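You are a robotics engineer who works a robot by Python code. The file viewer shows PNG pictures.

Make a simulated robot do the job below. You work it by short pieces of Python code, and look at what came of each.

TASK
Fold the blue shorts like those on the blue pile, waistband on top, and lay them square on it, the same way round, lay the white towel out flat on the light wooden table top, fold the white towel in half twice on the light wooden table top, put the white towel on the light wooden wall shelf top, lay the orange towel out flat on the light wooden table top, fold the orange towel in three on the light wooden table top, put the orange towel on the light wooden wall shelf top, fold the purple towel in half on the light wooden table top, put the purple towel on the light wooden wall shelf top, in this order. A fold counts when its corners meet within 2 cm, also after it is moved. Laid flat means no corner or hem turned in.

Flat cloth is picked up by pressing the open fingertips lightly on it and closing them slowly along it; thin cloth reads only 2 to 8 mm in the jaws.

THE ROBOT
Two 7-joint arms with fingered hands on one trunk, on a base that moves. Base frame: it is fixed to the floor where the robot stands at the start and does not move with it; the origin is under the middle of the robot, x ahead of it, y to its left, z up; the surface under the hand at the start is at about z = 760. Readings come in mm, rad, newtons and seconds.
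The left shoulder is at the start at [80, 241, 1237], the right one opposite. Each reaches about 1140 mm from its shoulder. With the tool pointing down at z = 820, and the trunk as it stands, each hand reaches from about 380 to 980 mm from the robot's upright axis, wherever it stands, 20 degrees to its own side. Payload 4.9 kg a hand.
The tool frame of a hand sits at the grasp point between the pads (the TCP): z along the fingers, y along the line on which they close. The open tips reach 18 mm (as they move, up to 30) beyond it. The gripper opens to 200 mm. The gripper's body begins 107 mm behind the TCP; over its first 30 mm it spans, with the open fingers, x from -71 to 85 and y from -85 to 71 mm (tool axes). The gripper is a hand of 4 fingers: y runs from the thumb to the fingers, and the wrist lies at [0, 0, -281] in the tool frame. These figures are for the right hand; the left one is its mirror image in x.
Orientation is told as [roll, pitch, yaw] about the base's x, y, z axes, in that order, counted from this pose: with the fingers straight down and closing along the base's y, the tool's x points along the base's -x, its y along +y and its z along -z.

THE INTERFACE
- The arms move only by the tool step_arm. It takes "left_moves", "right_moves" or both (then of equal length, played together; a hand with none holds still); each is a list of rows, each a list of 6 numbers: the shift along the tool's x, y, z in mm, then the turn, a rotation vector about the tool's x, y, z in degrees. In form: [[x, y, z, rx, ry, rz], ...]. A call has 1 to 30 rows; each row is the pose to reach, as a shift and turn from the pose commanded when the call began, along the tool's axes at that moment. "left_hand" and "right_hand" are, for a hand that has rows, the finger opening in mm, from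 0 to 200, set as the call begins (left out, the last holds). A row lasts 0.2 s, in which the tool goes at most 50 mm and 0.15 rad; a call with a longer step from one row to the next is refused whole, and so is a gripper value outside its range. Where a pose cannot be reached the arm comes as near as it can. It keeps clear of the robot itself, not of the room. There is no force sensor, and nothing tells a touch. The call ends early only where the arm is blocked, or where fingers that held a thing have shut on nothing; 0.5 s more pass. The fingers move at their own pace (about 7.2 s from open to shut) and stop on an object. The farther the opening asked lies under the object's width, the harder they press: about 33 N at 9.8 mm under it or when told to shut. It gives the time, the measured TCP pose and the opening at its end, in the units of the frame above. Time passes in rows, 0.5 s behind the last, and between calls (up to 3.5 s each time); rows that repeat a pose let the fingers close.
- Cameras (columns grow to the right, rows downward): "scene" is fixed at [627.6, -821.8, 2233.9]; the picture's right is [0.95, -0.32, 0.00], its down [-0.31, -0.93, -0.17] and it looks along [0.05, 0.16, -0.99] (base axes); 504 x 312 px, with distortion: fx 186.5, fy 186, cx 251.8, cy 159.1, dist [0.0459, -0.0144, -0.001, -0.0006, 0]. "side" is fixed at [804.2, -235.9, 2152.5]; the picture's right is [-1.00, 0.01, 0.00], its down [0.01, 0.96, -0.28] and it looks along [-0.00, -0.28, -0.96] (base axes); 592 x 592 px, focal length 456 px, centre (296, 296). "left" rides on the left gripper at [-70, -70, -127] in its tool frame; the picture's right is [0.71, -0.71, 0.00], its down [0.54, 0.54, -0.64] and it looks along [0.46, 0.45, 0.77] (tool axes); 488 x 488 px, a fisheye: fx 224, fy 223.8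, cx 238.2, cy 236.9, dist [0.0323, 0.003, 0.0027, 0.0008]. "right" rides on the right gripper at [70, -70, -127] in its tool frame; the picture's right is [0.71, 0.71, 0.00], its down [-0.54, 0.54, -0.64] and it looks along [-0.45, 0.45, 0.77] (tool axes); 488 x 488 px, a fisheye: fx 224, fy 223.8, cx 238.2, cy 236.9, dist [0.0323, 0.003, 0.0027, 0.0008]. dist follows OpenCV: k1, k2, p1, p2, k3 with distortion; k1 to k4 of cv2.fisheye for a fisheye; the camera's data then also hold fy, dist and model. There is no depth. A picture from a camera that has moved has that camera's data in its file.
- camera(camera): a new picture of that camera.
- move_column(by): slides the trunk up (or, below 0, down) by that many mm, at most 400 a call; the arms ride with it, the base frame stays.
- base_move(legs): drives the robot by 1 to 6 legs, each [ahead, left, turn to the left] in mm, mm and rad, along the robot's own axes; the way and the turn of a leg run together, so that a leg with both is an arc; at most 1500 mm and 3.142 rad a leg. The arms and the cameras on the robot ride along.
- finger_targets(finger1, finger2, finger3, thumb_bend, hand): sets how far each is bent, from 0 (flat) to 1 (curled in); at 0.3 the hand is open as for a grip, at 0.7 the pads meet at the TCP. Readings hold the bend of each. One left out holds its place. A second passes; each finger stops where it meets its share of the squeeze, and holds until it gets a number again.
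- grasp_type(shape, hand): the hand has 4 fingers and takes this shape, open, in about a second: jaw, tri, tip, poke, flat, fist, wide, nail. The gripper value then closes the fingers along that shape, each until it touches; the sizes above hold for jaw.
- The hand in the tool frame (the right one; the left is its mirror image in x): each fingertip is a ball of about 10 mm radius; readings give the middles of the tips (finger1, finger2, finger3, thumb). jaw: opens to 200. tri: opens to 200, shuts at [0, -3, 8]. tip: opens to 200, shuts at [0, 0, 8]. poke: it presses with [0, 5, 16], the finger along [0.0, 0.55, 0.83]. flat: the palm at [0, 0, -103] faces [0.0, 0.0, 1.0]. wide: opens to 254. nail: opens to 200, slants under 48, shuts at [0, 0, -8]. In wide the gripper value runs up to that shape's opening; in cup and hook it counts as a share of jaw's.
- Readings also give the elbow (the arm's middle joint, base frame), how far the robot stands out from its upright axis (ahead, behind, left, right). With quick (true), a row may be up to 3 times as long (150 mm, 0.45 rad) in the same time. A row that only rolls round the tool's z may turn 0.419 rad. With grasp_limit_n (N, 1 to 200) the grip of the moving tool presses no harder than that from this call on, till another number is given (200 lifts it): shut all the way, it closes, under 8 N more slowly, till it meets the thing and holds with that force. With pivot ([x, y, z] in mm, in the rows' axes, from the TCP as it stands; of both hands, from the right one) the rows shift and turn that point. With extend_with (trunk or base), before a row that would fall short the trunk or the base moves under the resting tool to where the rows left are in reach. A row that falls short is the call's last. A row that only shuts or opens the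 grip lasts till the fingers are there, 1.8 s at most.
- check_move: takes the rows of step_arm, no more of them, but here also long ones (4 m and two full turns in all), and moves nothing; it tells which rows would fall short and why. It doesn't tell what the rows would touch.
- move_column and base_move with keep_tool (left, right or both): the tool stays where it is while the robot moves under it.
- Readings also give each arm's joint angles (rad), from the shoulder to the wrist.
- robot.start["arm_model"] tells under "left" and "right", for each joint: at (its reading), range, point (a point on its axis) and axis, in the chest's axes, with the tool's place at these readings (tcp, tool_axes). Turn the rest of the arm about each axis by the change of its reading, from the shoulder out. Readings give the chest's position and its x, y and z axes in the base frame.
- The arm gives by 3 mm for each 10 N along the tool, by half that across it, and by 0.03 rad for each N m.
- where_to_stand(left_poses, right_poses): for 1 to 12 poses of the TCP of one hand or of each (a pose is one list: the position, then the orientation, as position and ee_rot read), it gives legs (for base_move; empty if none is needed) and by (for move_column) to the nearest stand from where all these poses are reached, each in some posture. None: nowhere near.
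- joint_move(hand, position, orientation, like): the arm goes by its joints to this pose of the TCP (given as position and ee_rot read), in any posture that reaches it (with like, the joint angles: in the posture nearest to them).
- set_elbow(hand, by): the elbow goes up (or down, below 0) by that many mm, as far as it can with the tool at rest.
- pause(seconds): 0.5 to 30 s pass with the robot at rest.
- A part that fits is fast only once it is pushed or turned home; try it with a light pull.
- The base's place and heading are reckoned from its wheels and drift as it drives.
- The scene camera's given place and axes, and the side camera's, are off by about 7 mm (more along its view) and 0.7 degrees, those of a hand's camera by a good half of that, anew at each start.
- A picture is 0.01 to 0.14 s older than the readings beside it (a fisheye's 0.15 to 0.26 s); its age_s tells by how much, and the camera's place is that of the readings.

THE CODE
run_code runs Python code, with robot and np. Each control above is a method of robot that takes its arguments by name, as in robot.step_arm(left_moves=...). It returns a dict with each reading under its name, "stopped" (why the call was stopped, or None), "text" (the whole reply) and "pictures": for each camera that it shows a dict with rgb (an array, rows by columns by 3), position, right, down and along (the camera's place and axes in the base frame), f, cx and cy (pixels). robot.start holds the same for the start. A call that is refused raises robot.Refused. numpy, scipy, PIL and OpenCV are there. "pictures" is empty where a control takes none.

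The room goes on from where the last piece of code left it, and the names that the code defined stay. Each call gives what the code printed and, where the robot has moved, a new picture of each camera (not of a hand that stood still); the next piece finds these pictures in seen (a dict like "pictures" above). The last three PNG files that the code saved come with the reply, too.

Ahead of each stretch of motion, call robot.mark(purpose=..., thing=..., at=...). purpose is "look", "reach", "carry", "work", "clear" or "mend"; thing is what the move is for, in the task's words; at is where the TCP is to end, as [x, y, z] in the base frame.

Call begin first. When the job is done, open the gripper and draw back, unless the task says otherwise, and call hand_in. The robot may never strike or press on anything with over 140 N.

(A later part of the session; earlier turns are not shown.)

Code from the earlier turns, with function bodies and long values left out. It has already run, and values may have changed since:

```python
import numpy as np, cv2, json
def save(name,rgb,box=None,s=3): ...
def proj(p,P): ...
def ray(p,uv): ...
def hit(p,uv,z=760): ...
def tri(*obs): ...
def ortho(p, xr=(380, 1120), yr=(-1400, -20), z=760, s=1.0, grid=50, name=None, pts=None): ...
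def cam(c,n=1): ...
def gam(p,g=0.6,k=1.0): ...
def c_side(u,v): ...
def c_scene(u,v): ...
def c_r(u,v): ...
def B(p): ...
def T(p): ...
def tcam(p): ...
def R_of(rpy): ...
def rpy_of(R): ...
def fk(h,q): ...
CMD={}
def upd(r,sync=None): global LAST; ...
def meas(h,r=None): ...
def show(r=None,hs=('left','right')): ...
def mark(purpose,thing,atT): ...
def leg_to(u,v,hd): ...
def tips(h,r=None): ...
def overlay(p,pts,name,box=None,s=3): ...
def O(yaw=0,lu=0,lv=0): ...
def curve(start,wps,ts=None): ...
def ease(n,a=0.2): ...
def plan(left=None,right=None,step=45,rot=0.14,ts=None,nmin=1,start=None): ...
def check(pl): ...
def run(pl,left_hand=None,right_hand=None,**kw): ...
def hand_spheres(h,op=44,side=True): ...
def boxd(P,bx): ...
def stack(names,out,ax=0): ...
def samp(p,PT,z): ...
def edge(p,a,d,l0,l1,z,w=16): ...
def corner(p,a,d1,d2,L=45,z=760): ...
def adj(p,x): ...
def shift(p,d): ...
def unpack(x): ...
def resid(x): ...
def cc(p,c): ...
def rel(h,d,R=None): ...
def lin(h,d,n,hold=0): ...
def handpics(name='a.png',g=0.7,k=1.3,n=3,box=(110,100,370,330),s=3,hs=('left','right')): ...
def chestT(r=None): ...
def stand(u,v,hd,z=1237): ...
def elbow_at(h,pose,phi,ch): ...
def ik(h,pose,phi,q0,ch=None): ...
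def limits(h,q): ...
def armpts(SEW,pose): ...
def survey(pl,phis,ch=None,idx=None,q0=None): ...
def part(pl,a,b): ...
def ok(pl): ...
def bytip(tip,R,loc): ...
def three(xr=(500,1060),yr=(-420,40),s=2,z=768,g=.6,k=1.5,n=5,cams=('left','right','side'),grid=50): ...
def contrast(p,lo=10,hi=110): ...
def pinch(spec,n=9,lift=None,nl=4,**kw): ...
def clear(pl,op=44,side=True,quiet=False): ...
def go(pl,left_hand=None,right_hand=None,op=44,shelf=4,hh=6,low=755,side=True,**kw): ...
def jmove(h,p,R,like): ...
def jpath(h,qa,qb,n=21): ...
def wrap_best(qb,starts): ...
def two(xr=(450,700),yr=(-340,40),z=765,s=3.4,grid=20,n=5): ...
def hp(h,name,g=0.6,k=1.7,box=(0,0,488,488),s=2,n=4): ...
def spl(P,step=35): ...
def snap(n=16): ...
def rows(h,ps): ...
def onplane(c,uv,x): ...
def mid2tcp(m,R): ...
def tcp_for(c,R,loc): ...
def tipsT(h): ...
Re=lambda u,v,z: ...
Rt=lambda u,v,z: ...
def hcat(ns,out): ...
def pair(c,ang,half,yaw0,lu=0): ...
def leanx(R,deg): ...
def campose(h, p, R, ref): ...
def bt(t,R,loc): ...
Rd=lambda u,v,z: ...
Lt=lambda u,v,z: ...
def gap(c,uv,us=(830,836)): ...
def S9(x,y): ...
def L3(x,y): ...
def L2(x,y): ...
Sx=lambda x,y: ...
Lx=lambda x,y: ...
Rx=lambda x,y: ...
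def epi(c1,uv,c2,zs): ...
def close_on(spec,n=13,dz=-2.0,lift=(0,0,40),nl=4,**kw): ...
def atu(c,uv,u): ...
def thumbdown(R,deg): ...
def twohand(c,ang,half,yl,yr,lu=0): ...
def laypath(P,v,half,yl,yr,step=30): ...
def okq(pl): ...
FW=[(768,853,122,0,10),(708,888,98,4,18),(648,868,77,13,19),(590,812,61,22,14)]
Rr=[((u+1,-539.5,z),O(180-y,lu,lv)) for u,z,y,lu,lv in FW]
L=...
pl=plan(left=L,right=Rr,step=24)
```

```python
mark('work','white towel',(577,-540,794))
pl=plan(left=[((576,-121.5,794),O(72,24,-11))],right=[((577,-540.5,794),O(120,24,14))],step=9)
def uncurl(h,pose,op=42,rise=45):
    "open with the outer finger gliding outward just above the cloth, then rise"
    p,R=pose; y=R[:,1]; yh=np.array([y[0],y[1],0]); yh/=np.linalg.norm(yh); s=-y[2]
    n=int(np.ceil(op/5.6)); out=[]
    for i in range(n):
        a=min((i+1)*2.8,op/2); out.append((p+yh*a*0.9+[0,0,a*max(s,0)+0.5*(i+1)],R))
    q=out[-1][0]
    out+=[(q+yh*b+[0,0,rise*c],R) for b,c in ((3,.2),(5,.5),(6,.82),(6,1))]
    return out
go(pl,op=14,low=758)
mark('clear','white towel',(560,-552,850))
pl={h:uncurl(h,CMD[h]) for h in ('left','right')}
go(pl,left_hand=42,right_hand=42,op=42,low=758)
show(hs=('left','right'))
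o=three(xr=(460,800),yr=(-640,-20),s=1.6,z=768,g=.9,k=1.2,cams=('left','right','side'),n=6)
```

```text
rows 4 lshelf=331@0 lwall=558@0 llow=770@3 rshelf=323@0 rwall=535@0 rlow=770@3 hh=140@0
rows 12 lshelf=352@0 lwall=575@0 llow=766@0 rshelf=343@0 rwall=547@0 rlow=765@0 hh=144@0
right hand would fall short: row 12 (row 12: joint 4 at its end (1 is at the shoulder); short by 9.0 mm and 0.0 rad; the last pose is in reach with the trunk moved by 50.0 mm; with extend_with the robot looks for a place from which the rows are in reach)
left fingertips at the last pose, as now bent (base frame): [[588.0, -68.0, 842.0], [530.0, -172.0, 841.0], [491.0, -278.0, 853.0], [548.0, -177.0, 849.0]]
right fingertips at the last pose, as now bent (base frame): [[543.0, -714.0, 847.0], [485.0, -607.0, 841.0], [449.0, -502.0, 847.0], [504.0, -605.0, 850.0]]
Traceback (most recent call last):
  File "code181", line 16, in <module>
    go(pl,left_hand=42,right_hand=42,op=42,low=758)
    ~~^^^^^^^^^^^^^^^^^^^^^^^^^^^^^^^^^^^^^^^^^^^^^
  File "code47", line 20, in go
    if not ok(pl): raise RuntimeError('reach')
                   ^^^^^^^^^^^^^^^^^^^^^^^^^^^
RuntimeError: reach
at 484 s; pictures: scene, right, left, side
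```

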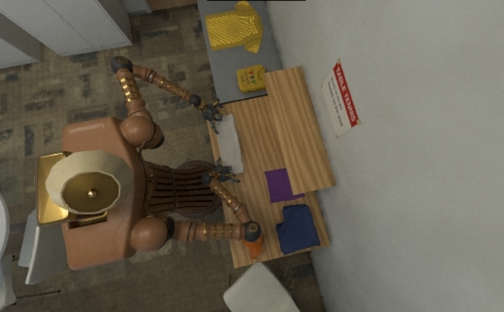

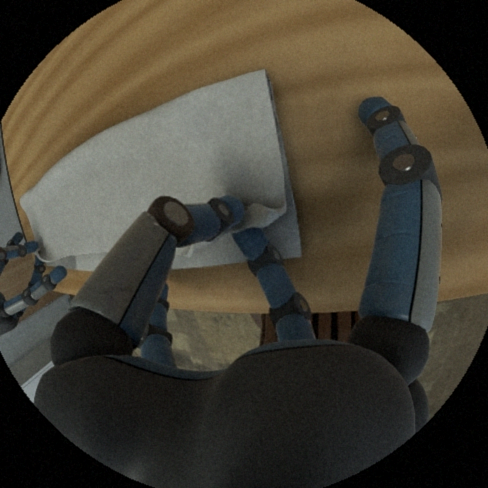

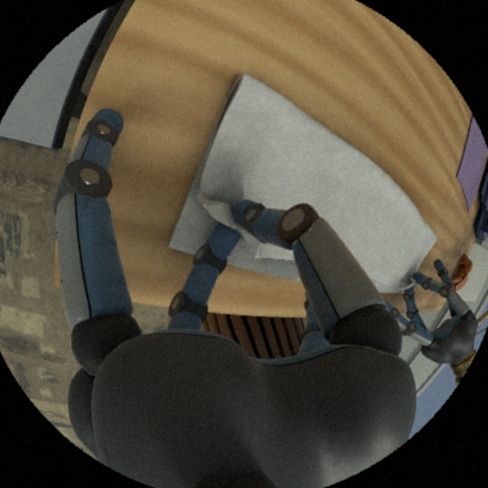

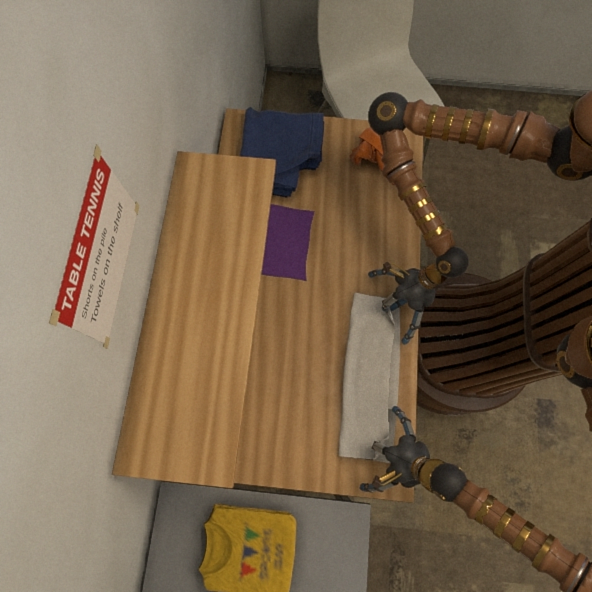

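```python
S1=snap(8); ortho(gam(S1,.9,1.2),xr=(460,800),yr=(-640,-20),s=1.6,z=768,name='d.png')
pl={h:uncurl(h,CMD[h]) for h in ('left','right')}
for h,(y,sg) in (('left',(72,-1)),('right',(120,1))):
    lv0=11 if h=='left' else 14
    for k,f in zip((-4,-3,-2,-1),(.9,.75,.6,.5)):
        pl[h][k]=(pl[h][k][0],O(y+(6*(1-f) if h=='left' else 0),24*f,sg*lv0*f))
mark('clear','white towel',pl['right'][-1][0])
go(pl,left_hand=42,right_hand=42,op=42,low=758)
show(hs=('left','right'))
o=three(xr=(460,800),yr=(-640,-20),s=1.6,z=768,g=.9,k=1.2,cams=('left','right','side'),n=6)
```

```text
rows 12 lshelf=328@11 lwall=569@11 llow=766@0 rshelf=315@11 rwall=547@0 rlow=765@0 hh=144@0
t 487.0 base T [ 157. -587.] 0.4 chest z 1241.6
left: T [ 553.1 -114.1  853. ] rpy [-13.2   2.1  74.8] open 42.9 elbow [ 230.   68. 1410.] q [ 1.66  2.01 -2.2   2.43  1.29 -0.61 -2.64] err [ 0.9 -0.   0.7]
   tips [[-146.2, -0.1, -12.9], [0.1, 31.3, 7.9], [145.2, -0.1, -12.1], [0.3, -31.2, 7.3]] [0.0, 0.62, 0.0, 0.61]
right: T [ 555.3 -553.   852.6] rpy [-13.8  -0.1 120.1] open 42.9 elbow [ 673. -952. 1217.] q [ 0.37  1.55 -1.91  2.46 -2.1   1.39  1.65] err [-0.1 -0.1 -0.2]
   tips [[145.4, 0.0, -12.9], [0.6, 31.5, 8.1], [-146.1, 0.1, -12.4], [0.2, -31.4, 7.7]] [0.0, 0.61, 0.0, 0.61]
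at 487 s; pictures: scene, right, left, side, a.png, b.png, c.png
```

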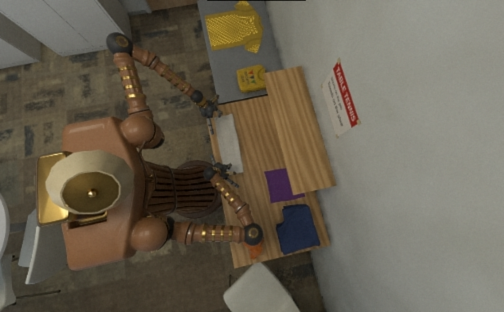

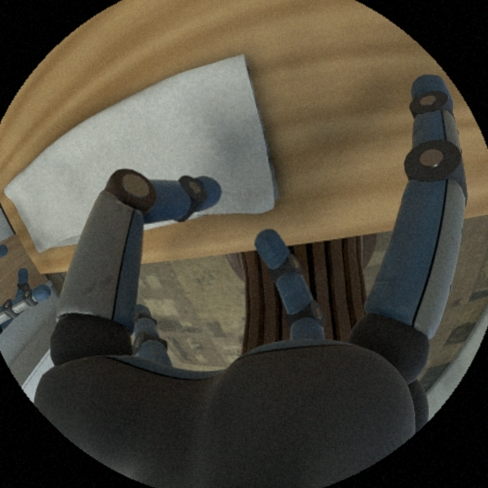

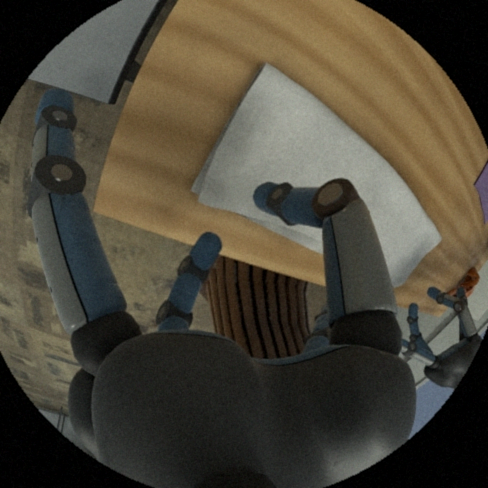

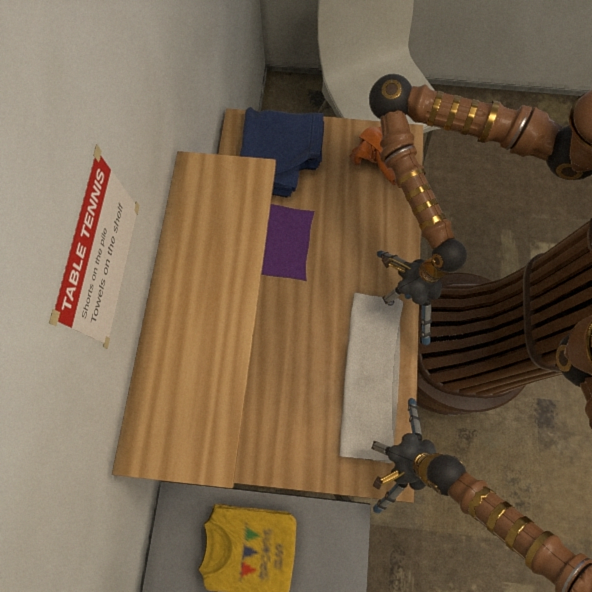

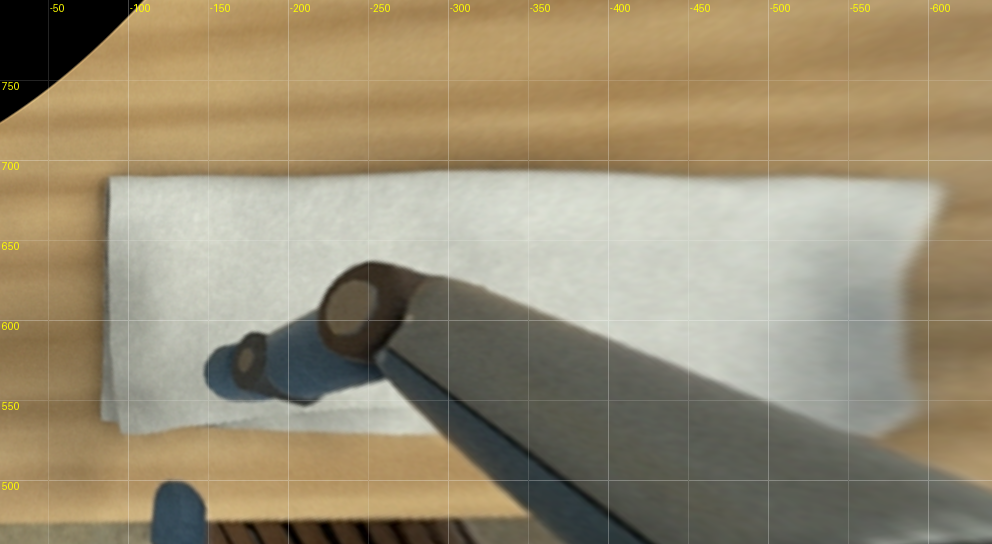

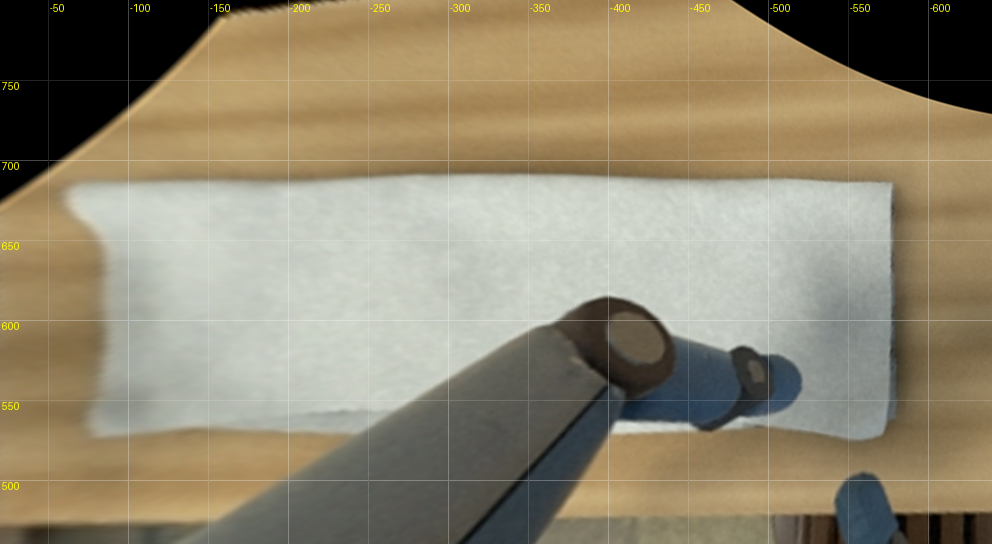

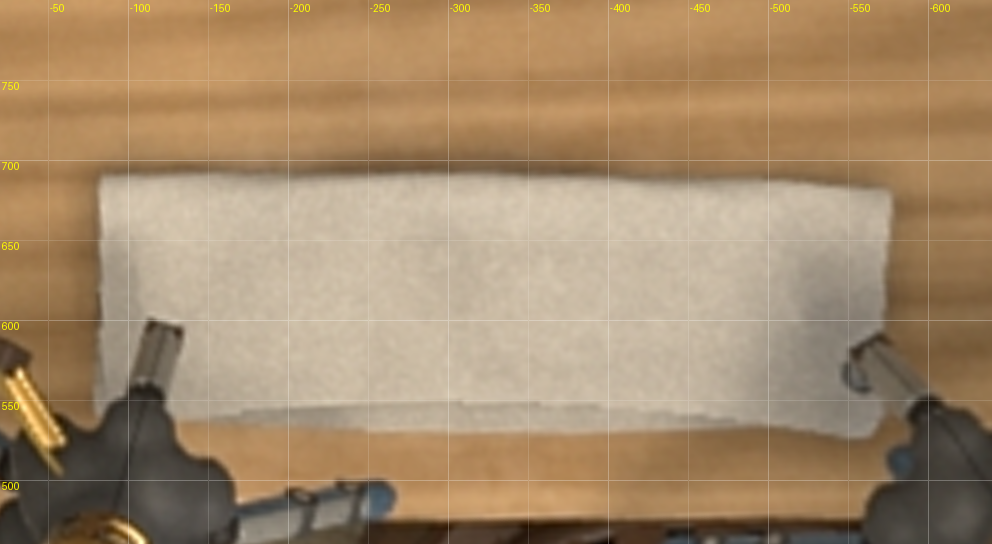

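```python
pb=hp('left','a.png',box=(170,150,250,230),s=11,g=.8,k=1.4,n=16); cb=cc(pb,'left')
pr=hp('right','b.png',box=(225,150,305,230),s=11,g=.8,k=1.4,n=16); cr=cc(pr,'right')
```

```text
at 487 s; pictures: a.png, b.png
```

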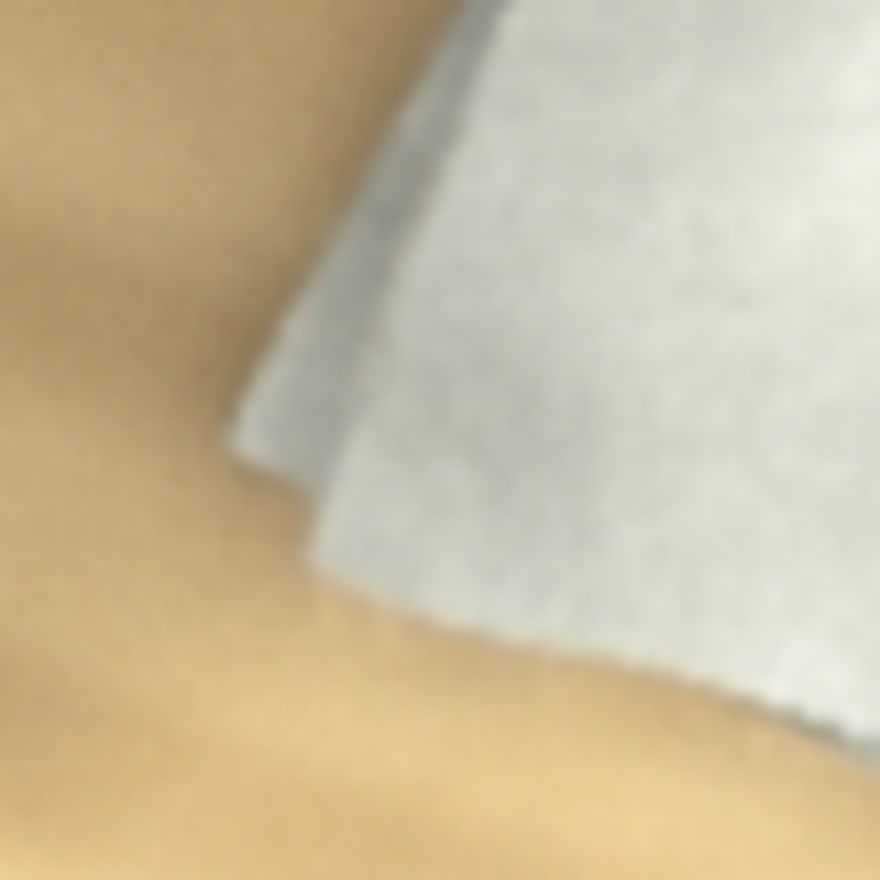

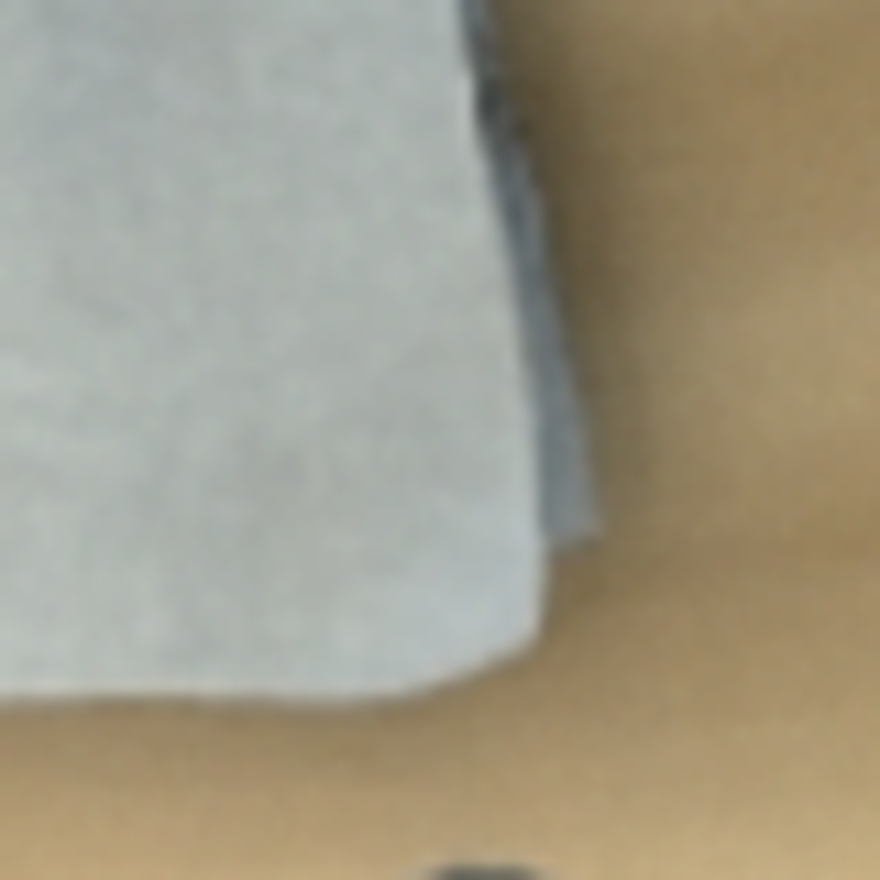

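```python
print('left low',hit(cb,(170+228/11,150+445/11),764).round(1),'top',[hit(cb,(170+310/11,150+570/11),z).round(1) for z in (768,774,780)])
print('right low',hit(cr,(225+603/11,150+537/11),764).round(1),'top',[hit(cr,(225+540/11,150+640/11),z).round(1) for z in (768,774,780)])
S1=snap(16); ortho(gam(S1,.9,1.2),xr=(490,730),yr=(-620,-440),s=5,z=768,grid=20,name='a.png')
ortho(gam(cb,.9,1.2),xr=(490,730),yr=(-620,-440),s=5,z=768,grid=20,name='b.png')
```

```text
left low [535.8 -84.9 764. ] top [array([528.4, -97.1, 768. ]), array([530.6, -95.8, 774. ]), array([532.8, -94.6, 780. ])]
right low [ 535.7 -580.2  764. ] top [array([ 527.7, -572.6,  768. ]), array([ 530.2, -573.2,  774. ]), array([ 532.7, -573.8,  780. ])]
at 487 s; pictures: a.png, b.png
```

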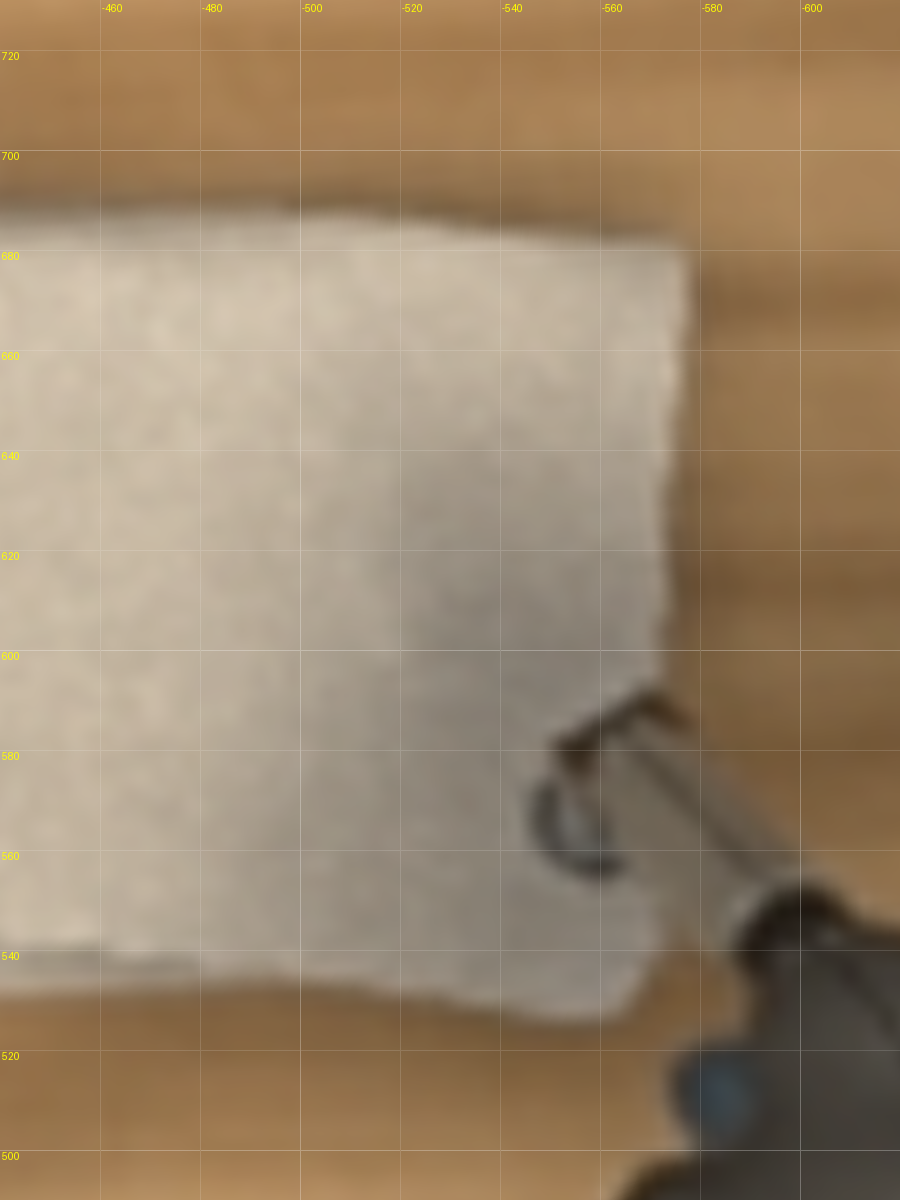

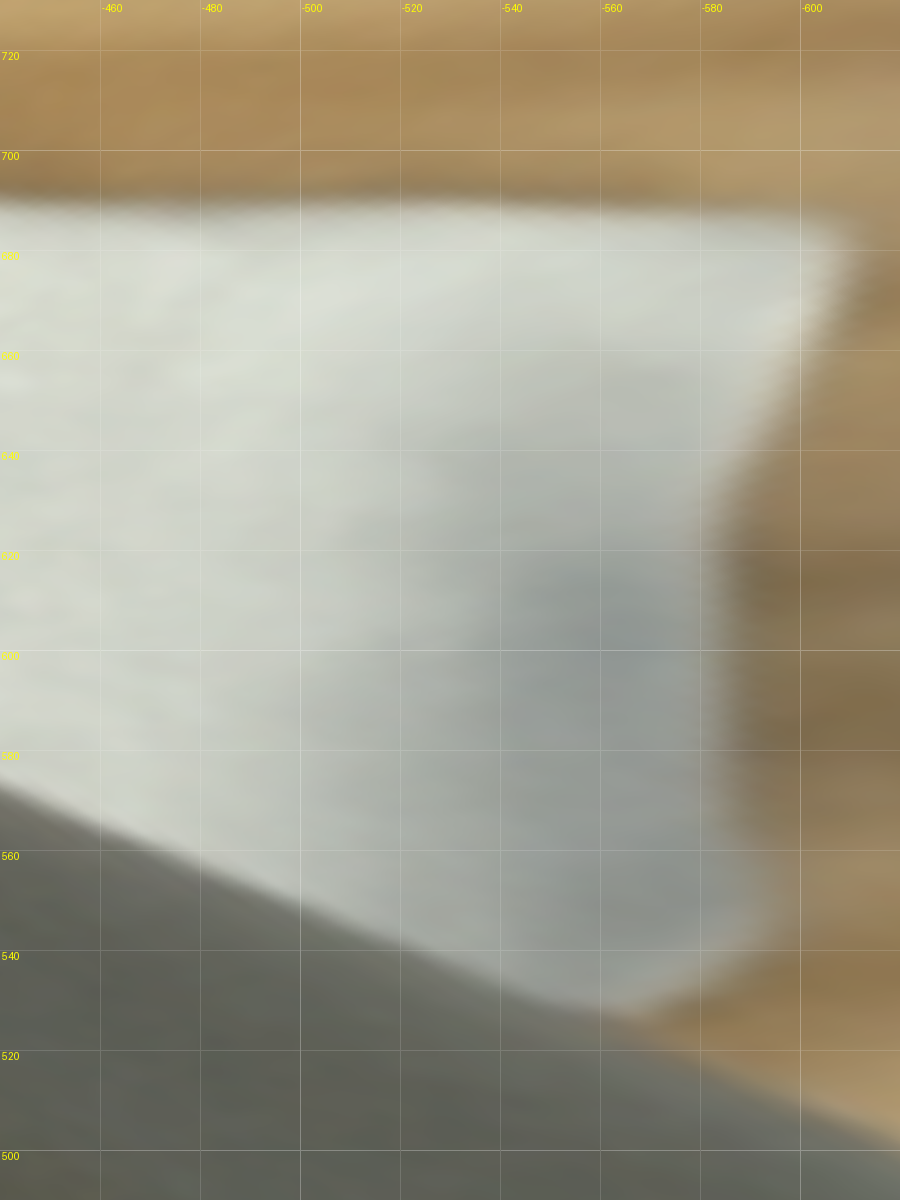

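```python
R2f=thumbdown(O(180),3.9); p2=np.array([611,-111.5,776.3])
mark('reach','white towel',p2)
pl=plan(left=[((580,-108,862),O(120,5,-3)),(p2+[-6,0,62],O(165)),(p2+[0,0,30],R2f),(p2+[0,0,14],R2f)],
        right=[((580,-620,890),O(100,6,8)),((625,-770,905),O(65,0,14)),((640,-860,900),O(48,0,18)),((640,-875,898),O(45,0,18))],step=36,rot=0.145)
pl['left']+=[(p2+[0,0,dz],R2f) for dz in (5,0)]; pl['right']+=[pl['right'][-1]]*2
go(pl,left_hand=60,op=60)
show(hs=('left','right'))
pb=hp('left','a.png',box=(110,110,350,330),s=4,g=.8,k=1.2,n=2)
mark('work','white towel',p2+[0,-34,32])
close_on({'left':(0,-24,0)},n=13,dz=-1.5,lift=(0,-10,32),nl=3)
show(hs=('left',))
pb=hp('left','b.png',box=(110,110,350,330),s=4,g=.8,k=1.2,n=4)
pr=hp('right','c.png',box=(130,130,350,350),s=4,g=.8,k=1.2,n=4)
```

```text
rows 21 lshelf=290@14 lwall=433@16 llow=756@20 rshelf=238@18 rwall=447@20 rlow=829@0 hh=159@0
t 491.6 base T [ 157. -587.] 0.4 chest z 1241.4
left: T [ 611.6 -111.9  781.2] rpy [  3.4   0.1 179.7] open 62.4 elbow [ 312.   93. 1283.] q [ 1.48  1.71 -2.13  2.15  1.43 -0.99 -0.93] err [ 0.6 -0.4  4.9]
   tips [[-146.2, -0.1, -12.9], [-0.5, 40.1, 8.2], [145.2, -0.1, -12.1], [-0.5, -39.9, 7.7]] [0.0, 0.58, 0.0, 0.57]
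right: T [ 639.1 -876.2  897.4] rpy [ 13.1 -12.9  43.7] open 42.9 elbow [  355. -1265.  1215.] q [ 1.41  1.53 -1.75  2.31 -1.52  1.21  1.65] err [-0.9 -1.2 -0.6]
   tips [[145.4, 0.0, -12.9], [0.6, 31.5, 8.1], [-146.1, 0.1, -12.4], [0.2, -31.4, 7.7]] [0.0, 0.61, 0.0, 0.61]
t 496.0 base T [ 157. -587.] 0.4 chest z 1241.5
left: T [ 611.1 -145.3  806.8] rpy [   3.7    0.  -179.9] open 12.5 elbow [ 321.   89. 1297.] q [ 1.46  1.74 -2.09  2.22  1.44 -1.02 -0.84] err [0.1 0.2 0.2]
   tips [[-115.7, 0.0, 4.7], [-0.5, 20.6, 5.1], [123.5, 0.6, 2.9], [0.0, -4.0, 7.6]] [0.26, 0.67, 0.21, 0.7]
at 496 s; pictures: scene, right, left, side, a.png, b.png, c.png
```

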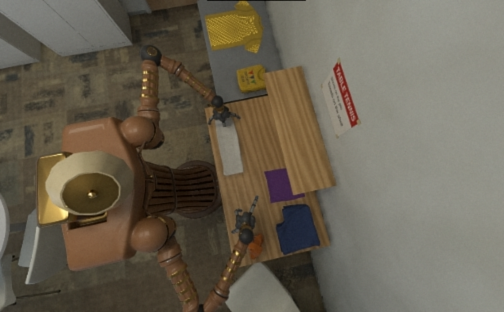

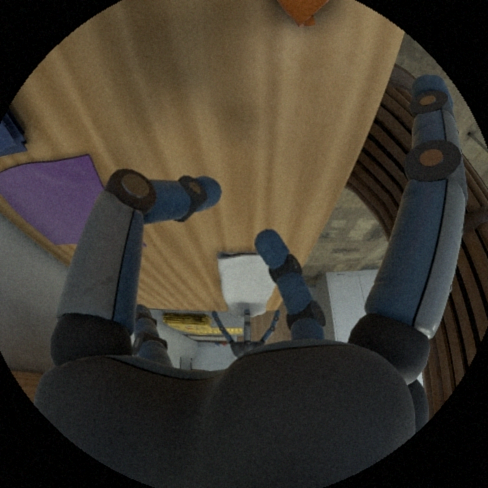

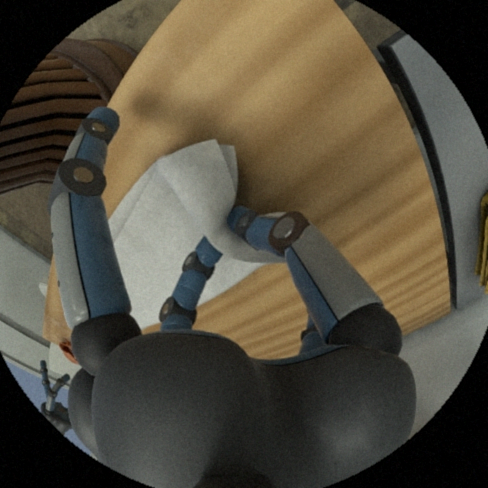

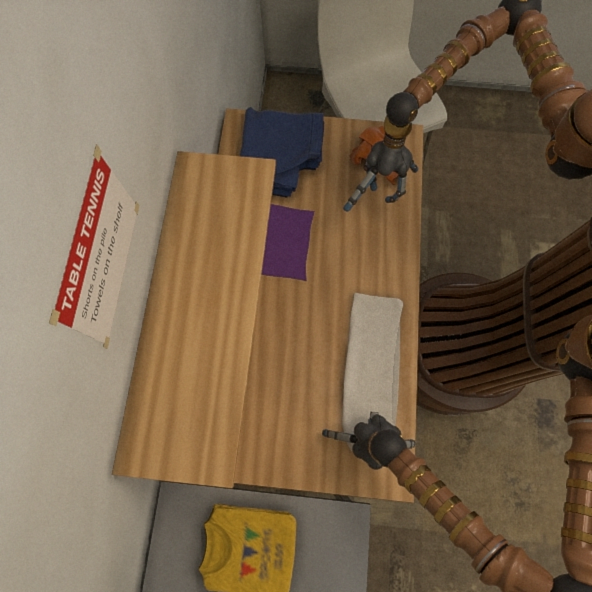

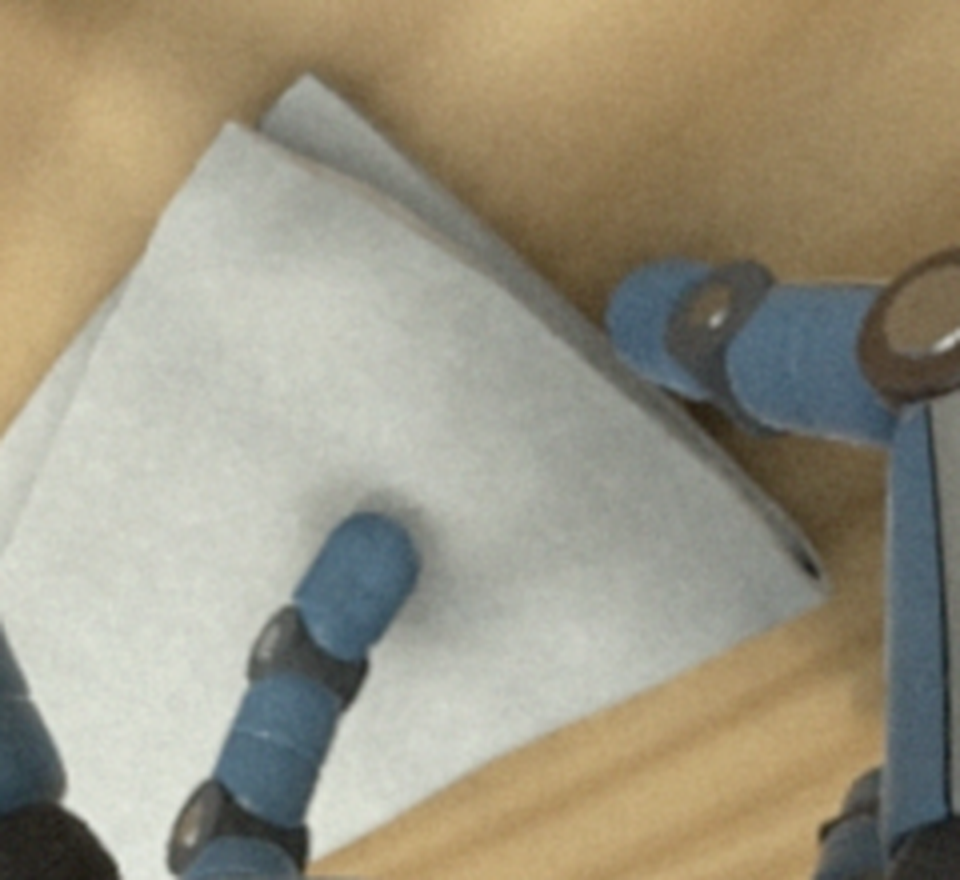

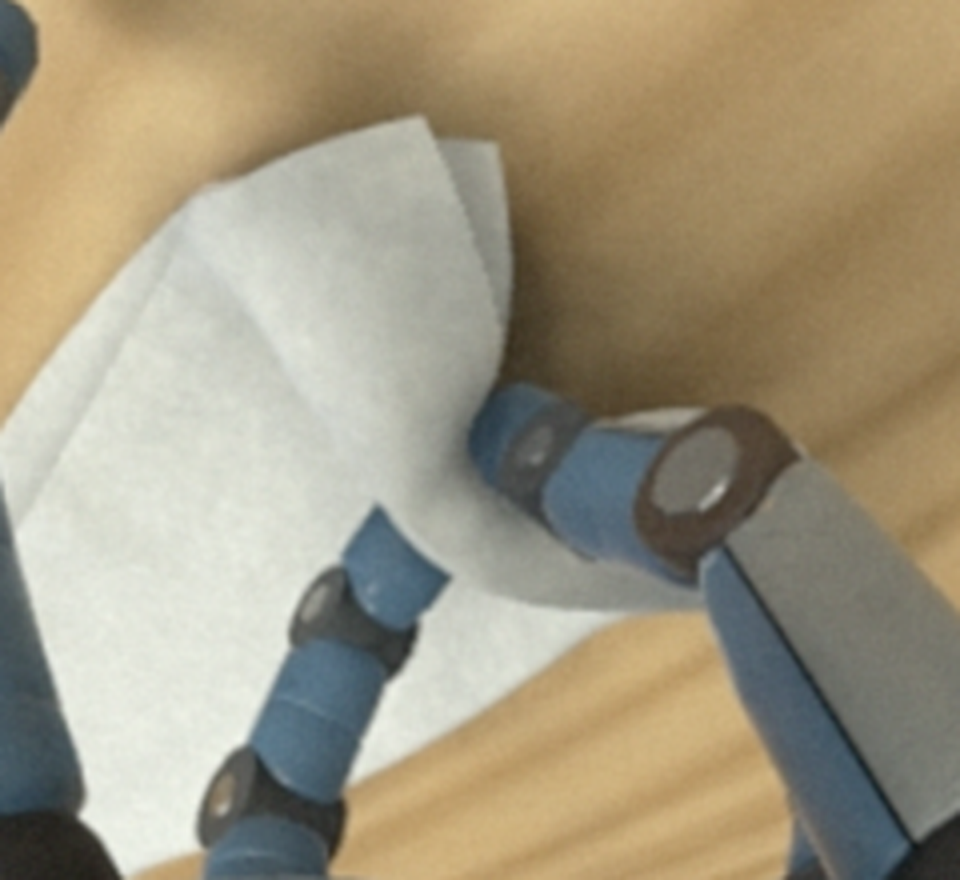

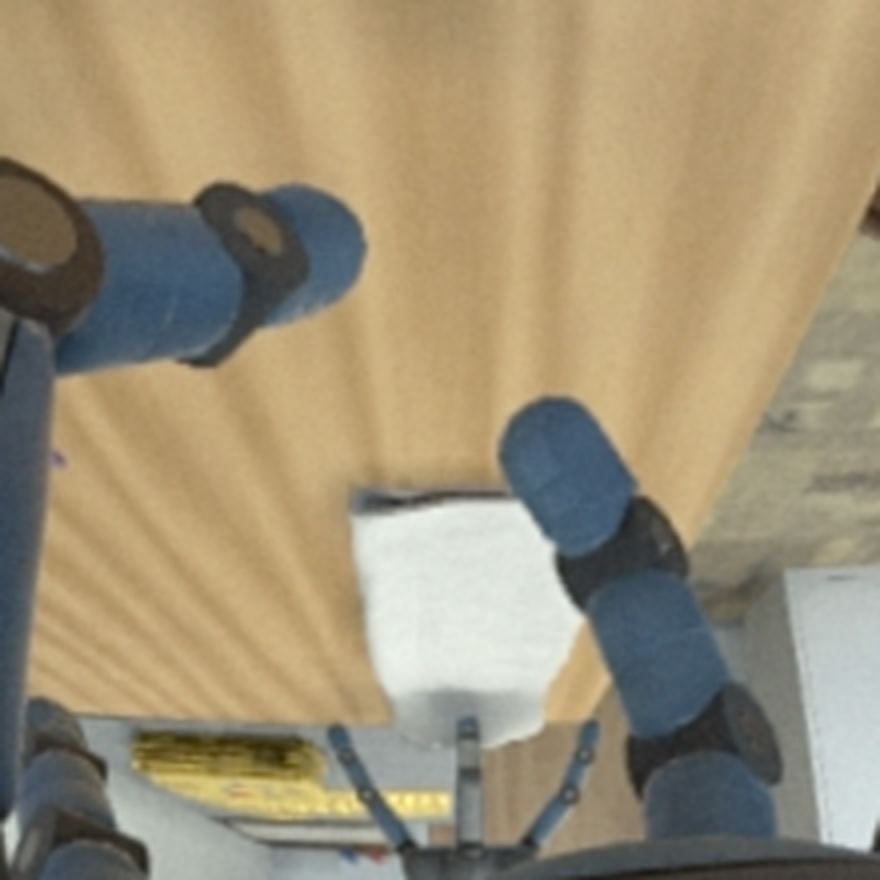

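```python
mark('work','white towel',(610,-497,835))
pl=plan(left=[((611,-215,882),O(180,0,2)),((611,-325,945),O(180,0,10)),((610.5,-425,905),O(180,0,18)),((610,-497,835),O(180,0,22))],step=28)
go(pl,op=14)
show(hs=('left',))
o=three(xr=(470,760),yr=(-660,-260),s=2.4,z=772,g=.9,k=1.2,cams=('left','right','side'),n=4,grid=20)
```

```text
rows 21 lshelf=219@10 lwall=433@0 llow=794@0 hh=190@20
t 501.3 base T [ 157. -587.] 0.4 chest z 1240.7
left: T [ 609.9 -497.4  835. ] rpy [-22.3  -0.1 179.9] open 12.8 elbow [ 671. -235. 1280.] q [ 0.33  1.7  -2.03  2.19  1.51 -1.5   0.26] err [-0.1 -0.4 -0. ]
   tips [[-115.7, 0.0, 4.7], [0.2, 18.4, 4.6], [115.4, 0.4, 6.6], [-0.4, -3.7, 8.6]] [0.26, 0.68, 0.26, 0.7]
at 501 s; pictures: scene, left, side, a.png, b.png, c.png
```

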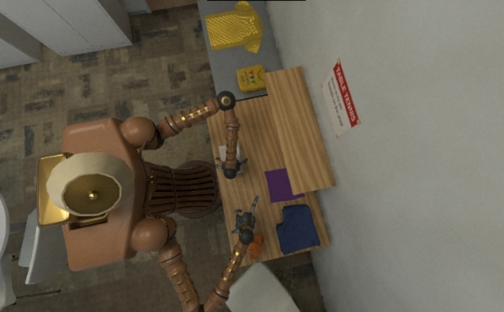

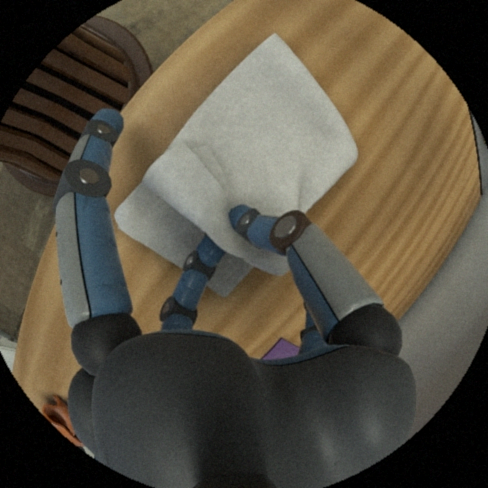

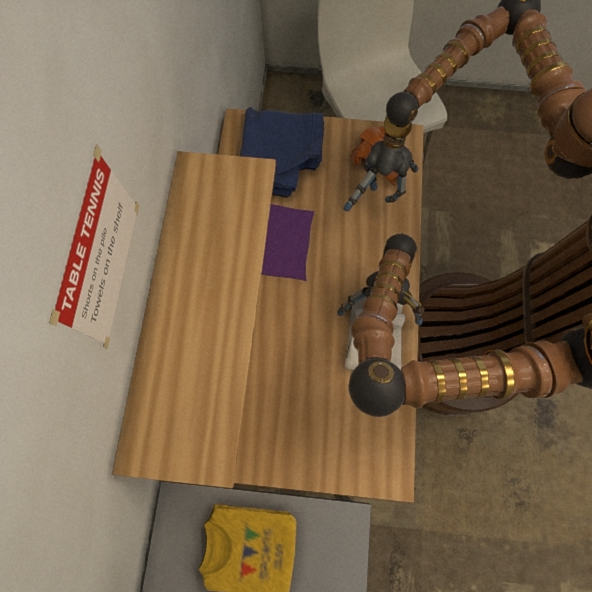

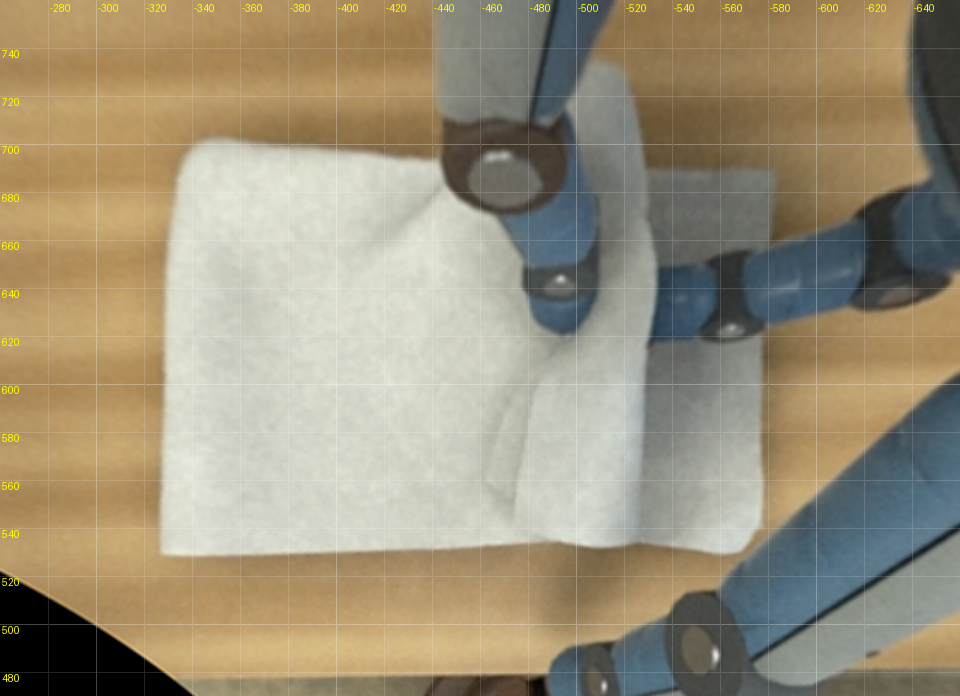

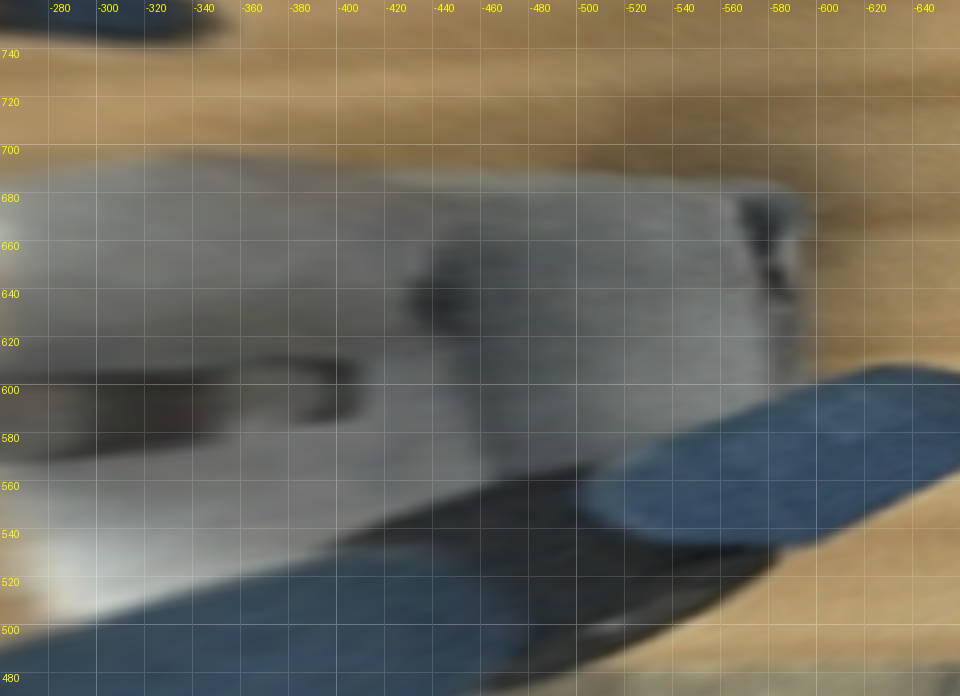

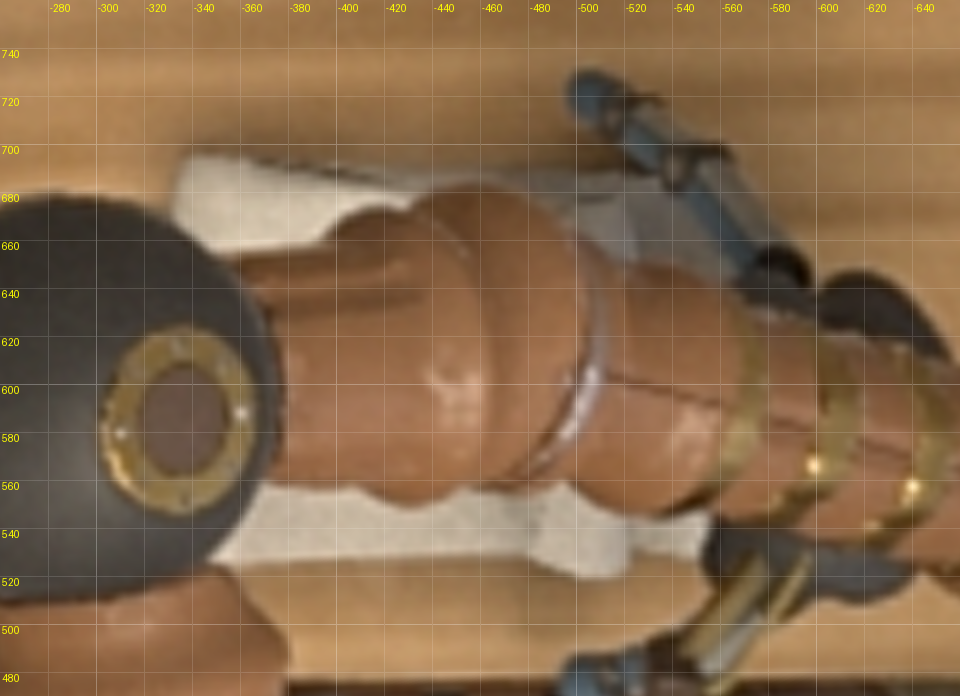

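```python
mark('work','white towel',(610,-505,809))
Rl=O(180,0,26)
pl=plan(left=[((610,-505,809),Rl)],step=10)
pl['left']+=[]
go(pl,op=14,low=758)
mark('clear','white towel',(610,-535,880))
pl={'left':uncurl('left',CMD['left'],op=50,rise=50)}
go(pl,left_hand=56,op=56,low=758)
show(hs=('left',))
o=three(xr=(470,760),yr=(-660,-260),s=2.4,z=776,g=.9,k=1.2,cams=('left','right','side'),n=6,grid=20)
```

```text
rows 4 lshelf=292@0 lwall=434@0 llow=785@3 hh=178@3
rows 13 lshelf=263@12 lwall=434@0 llow=777@0 hh=153@10
t 505.4 base T [ 157. -587.] 0.4 chest z 1241.2
left: T [ 609.4 -533.1  874.1] rpy [-26.2  -0.1 179.9] open 56.3 elbow [ 679. -284. 1297.] q [ 0.23  1.73 -1.96  2.13  1.63 -1.59  0.28] err [-0.6  0.4 -0.4]
   tips [[-145.6, -0.7, -13.2], [0.1, 38.2, 8.2], [144.8, 0.1, -11.8], [0.0, -37.8, 7.6]] [0.0, 0.59, 0.0, 0.59]
at 506 s; pictures: scene, left, side, a.png, b.png, c.png
```

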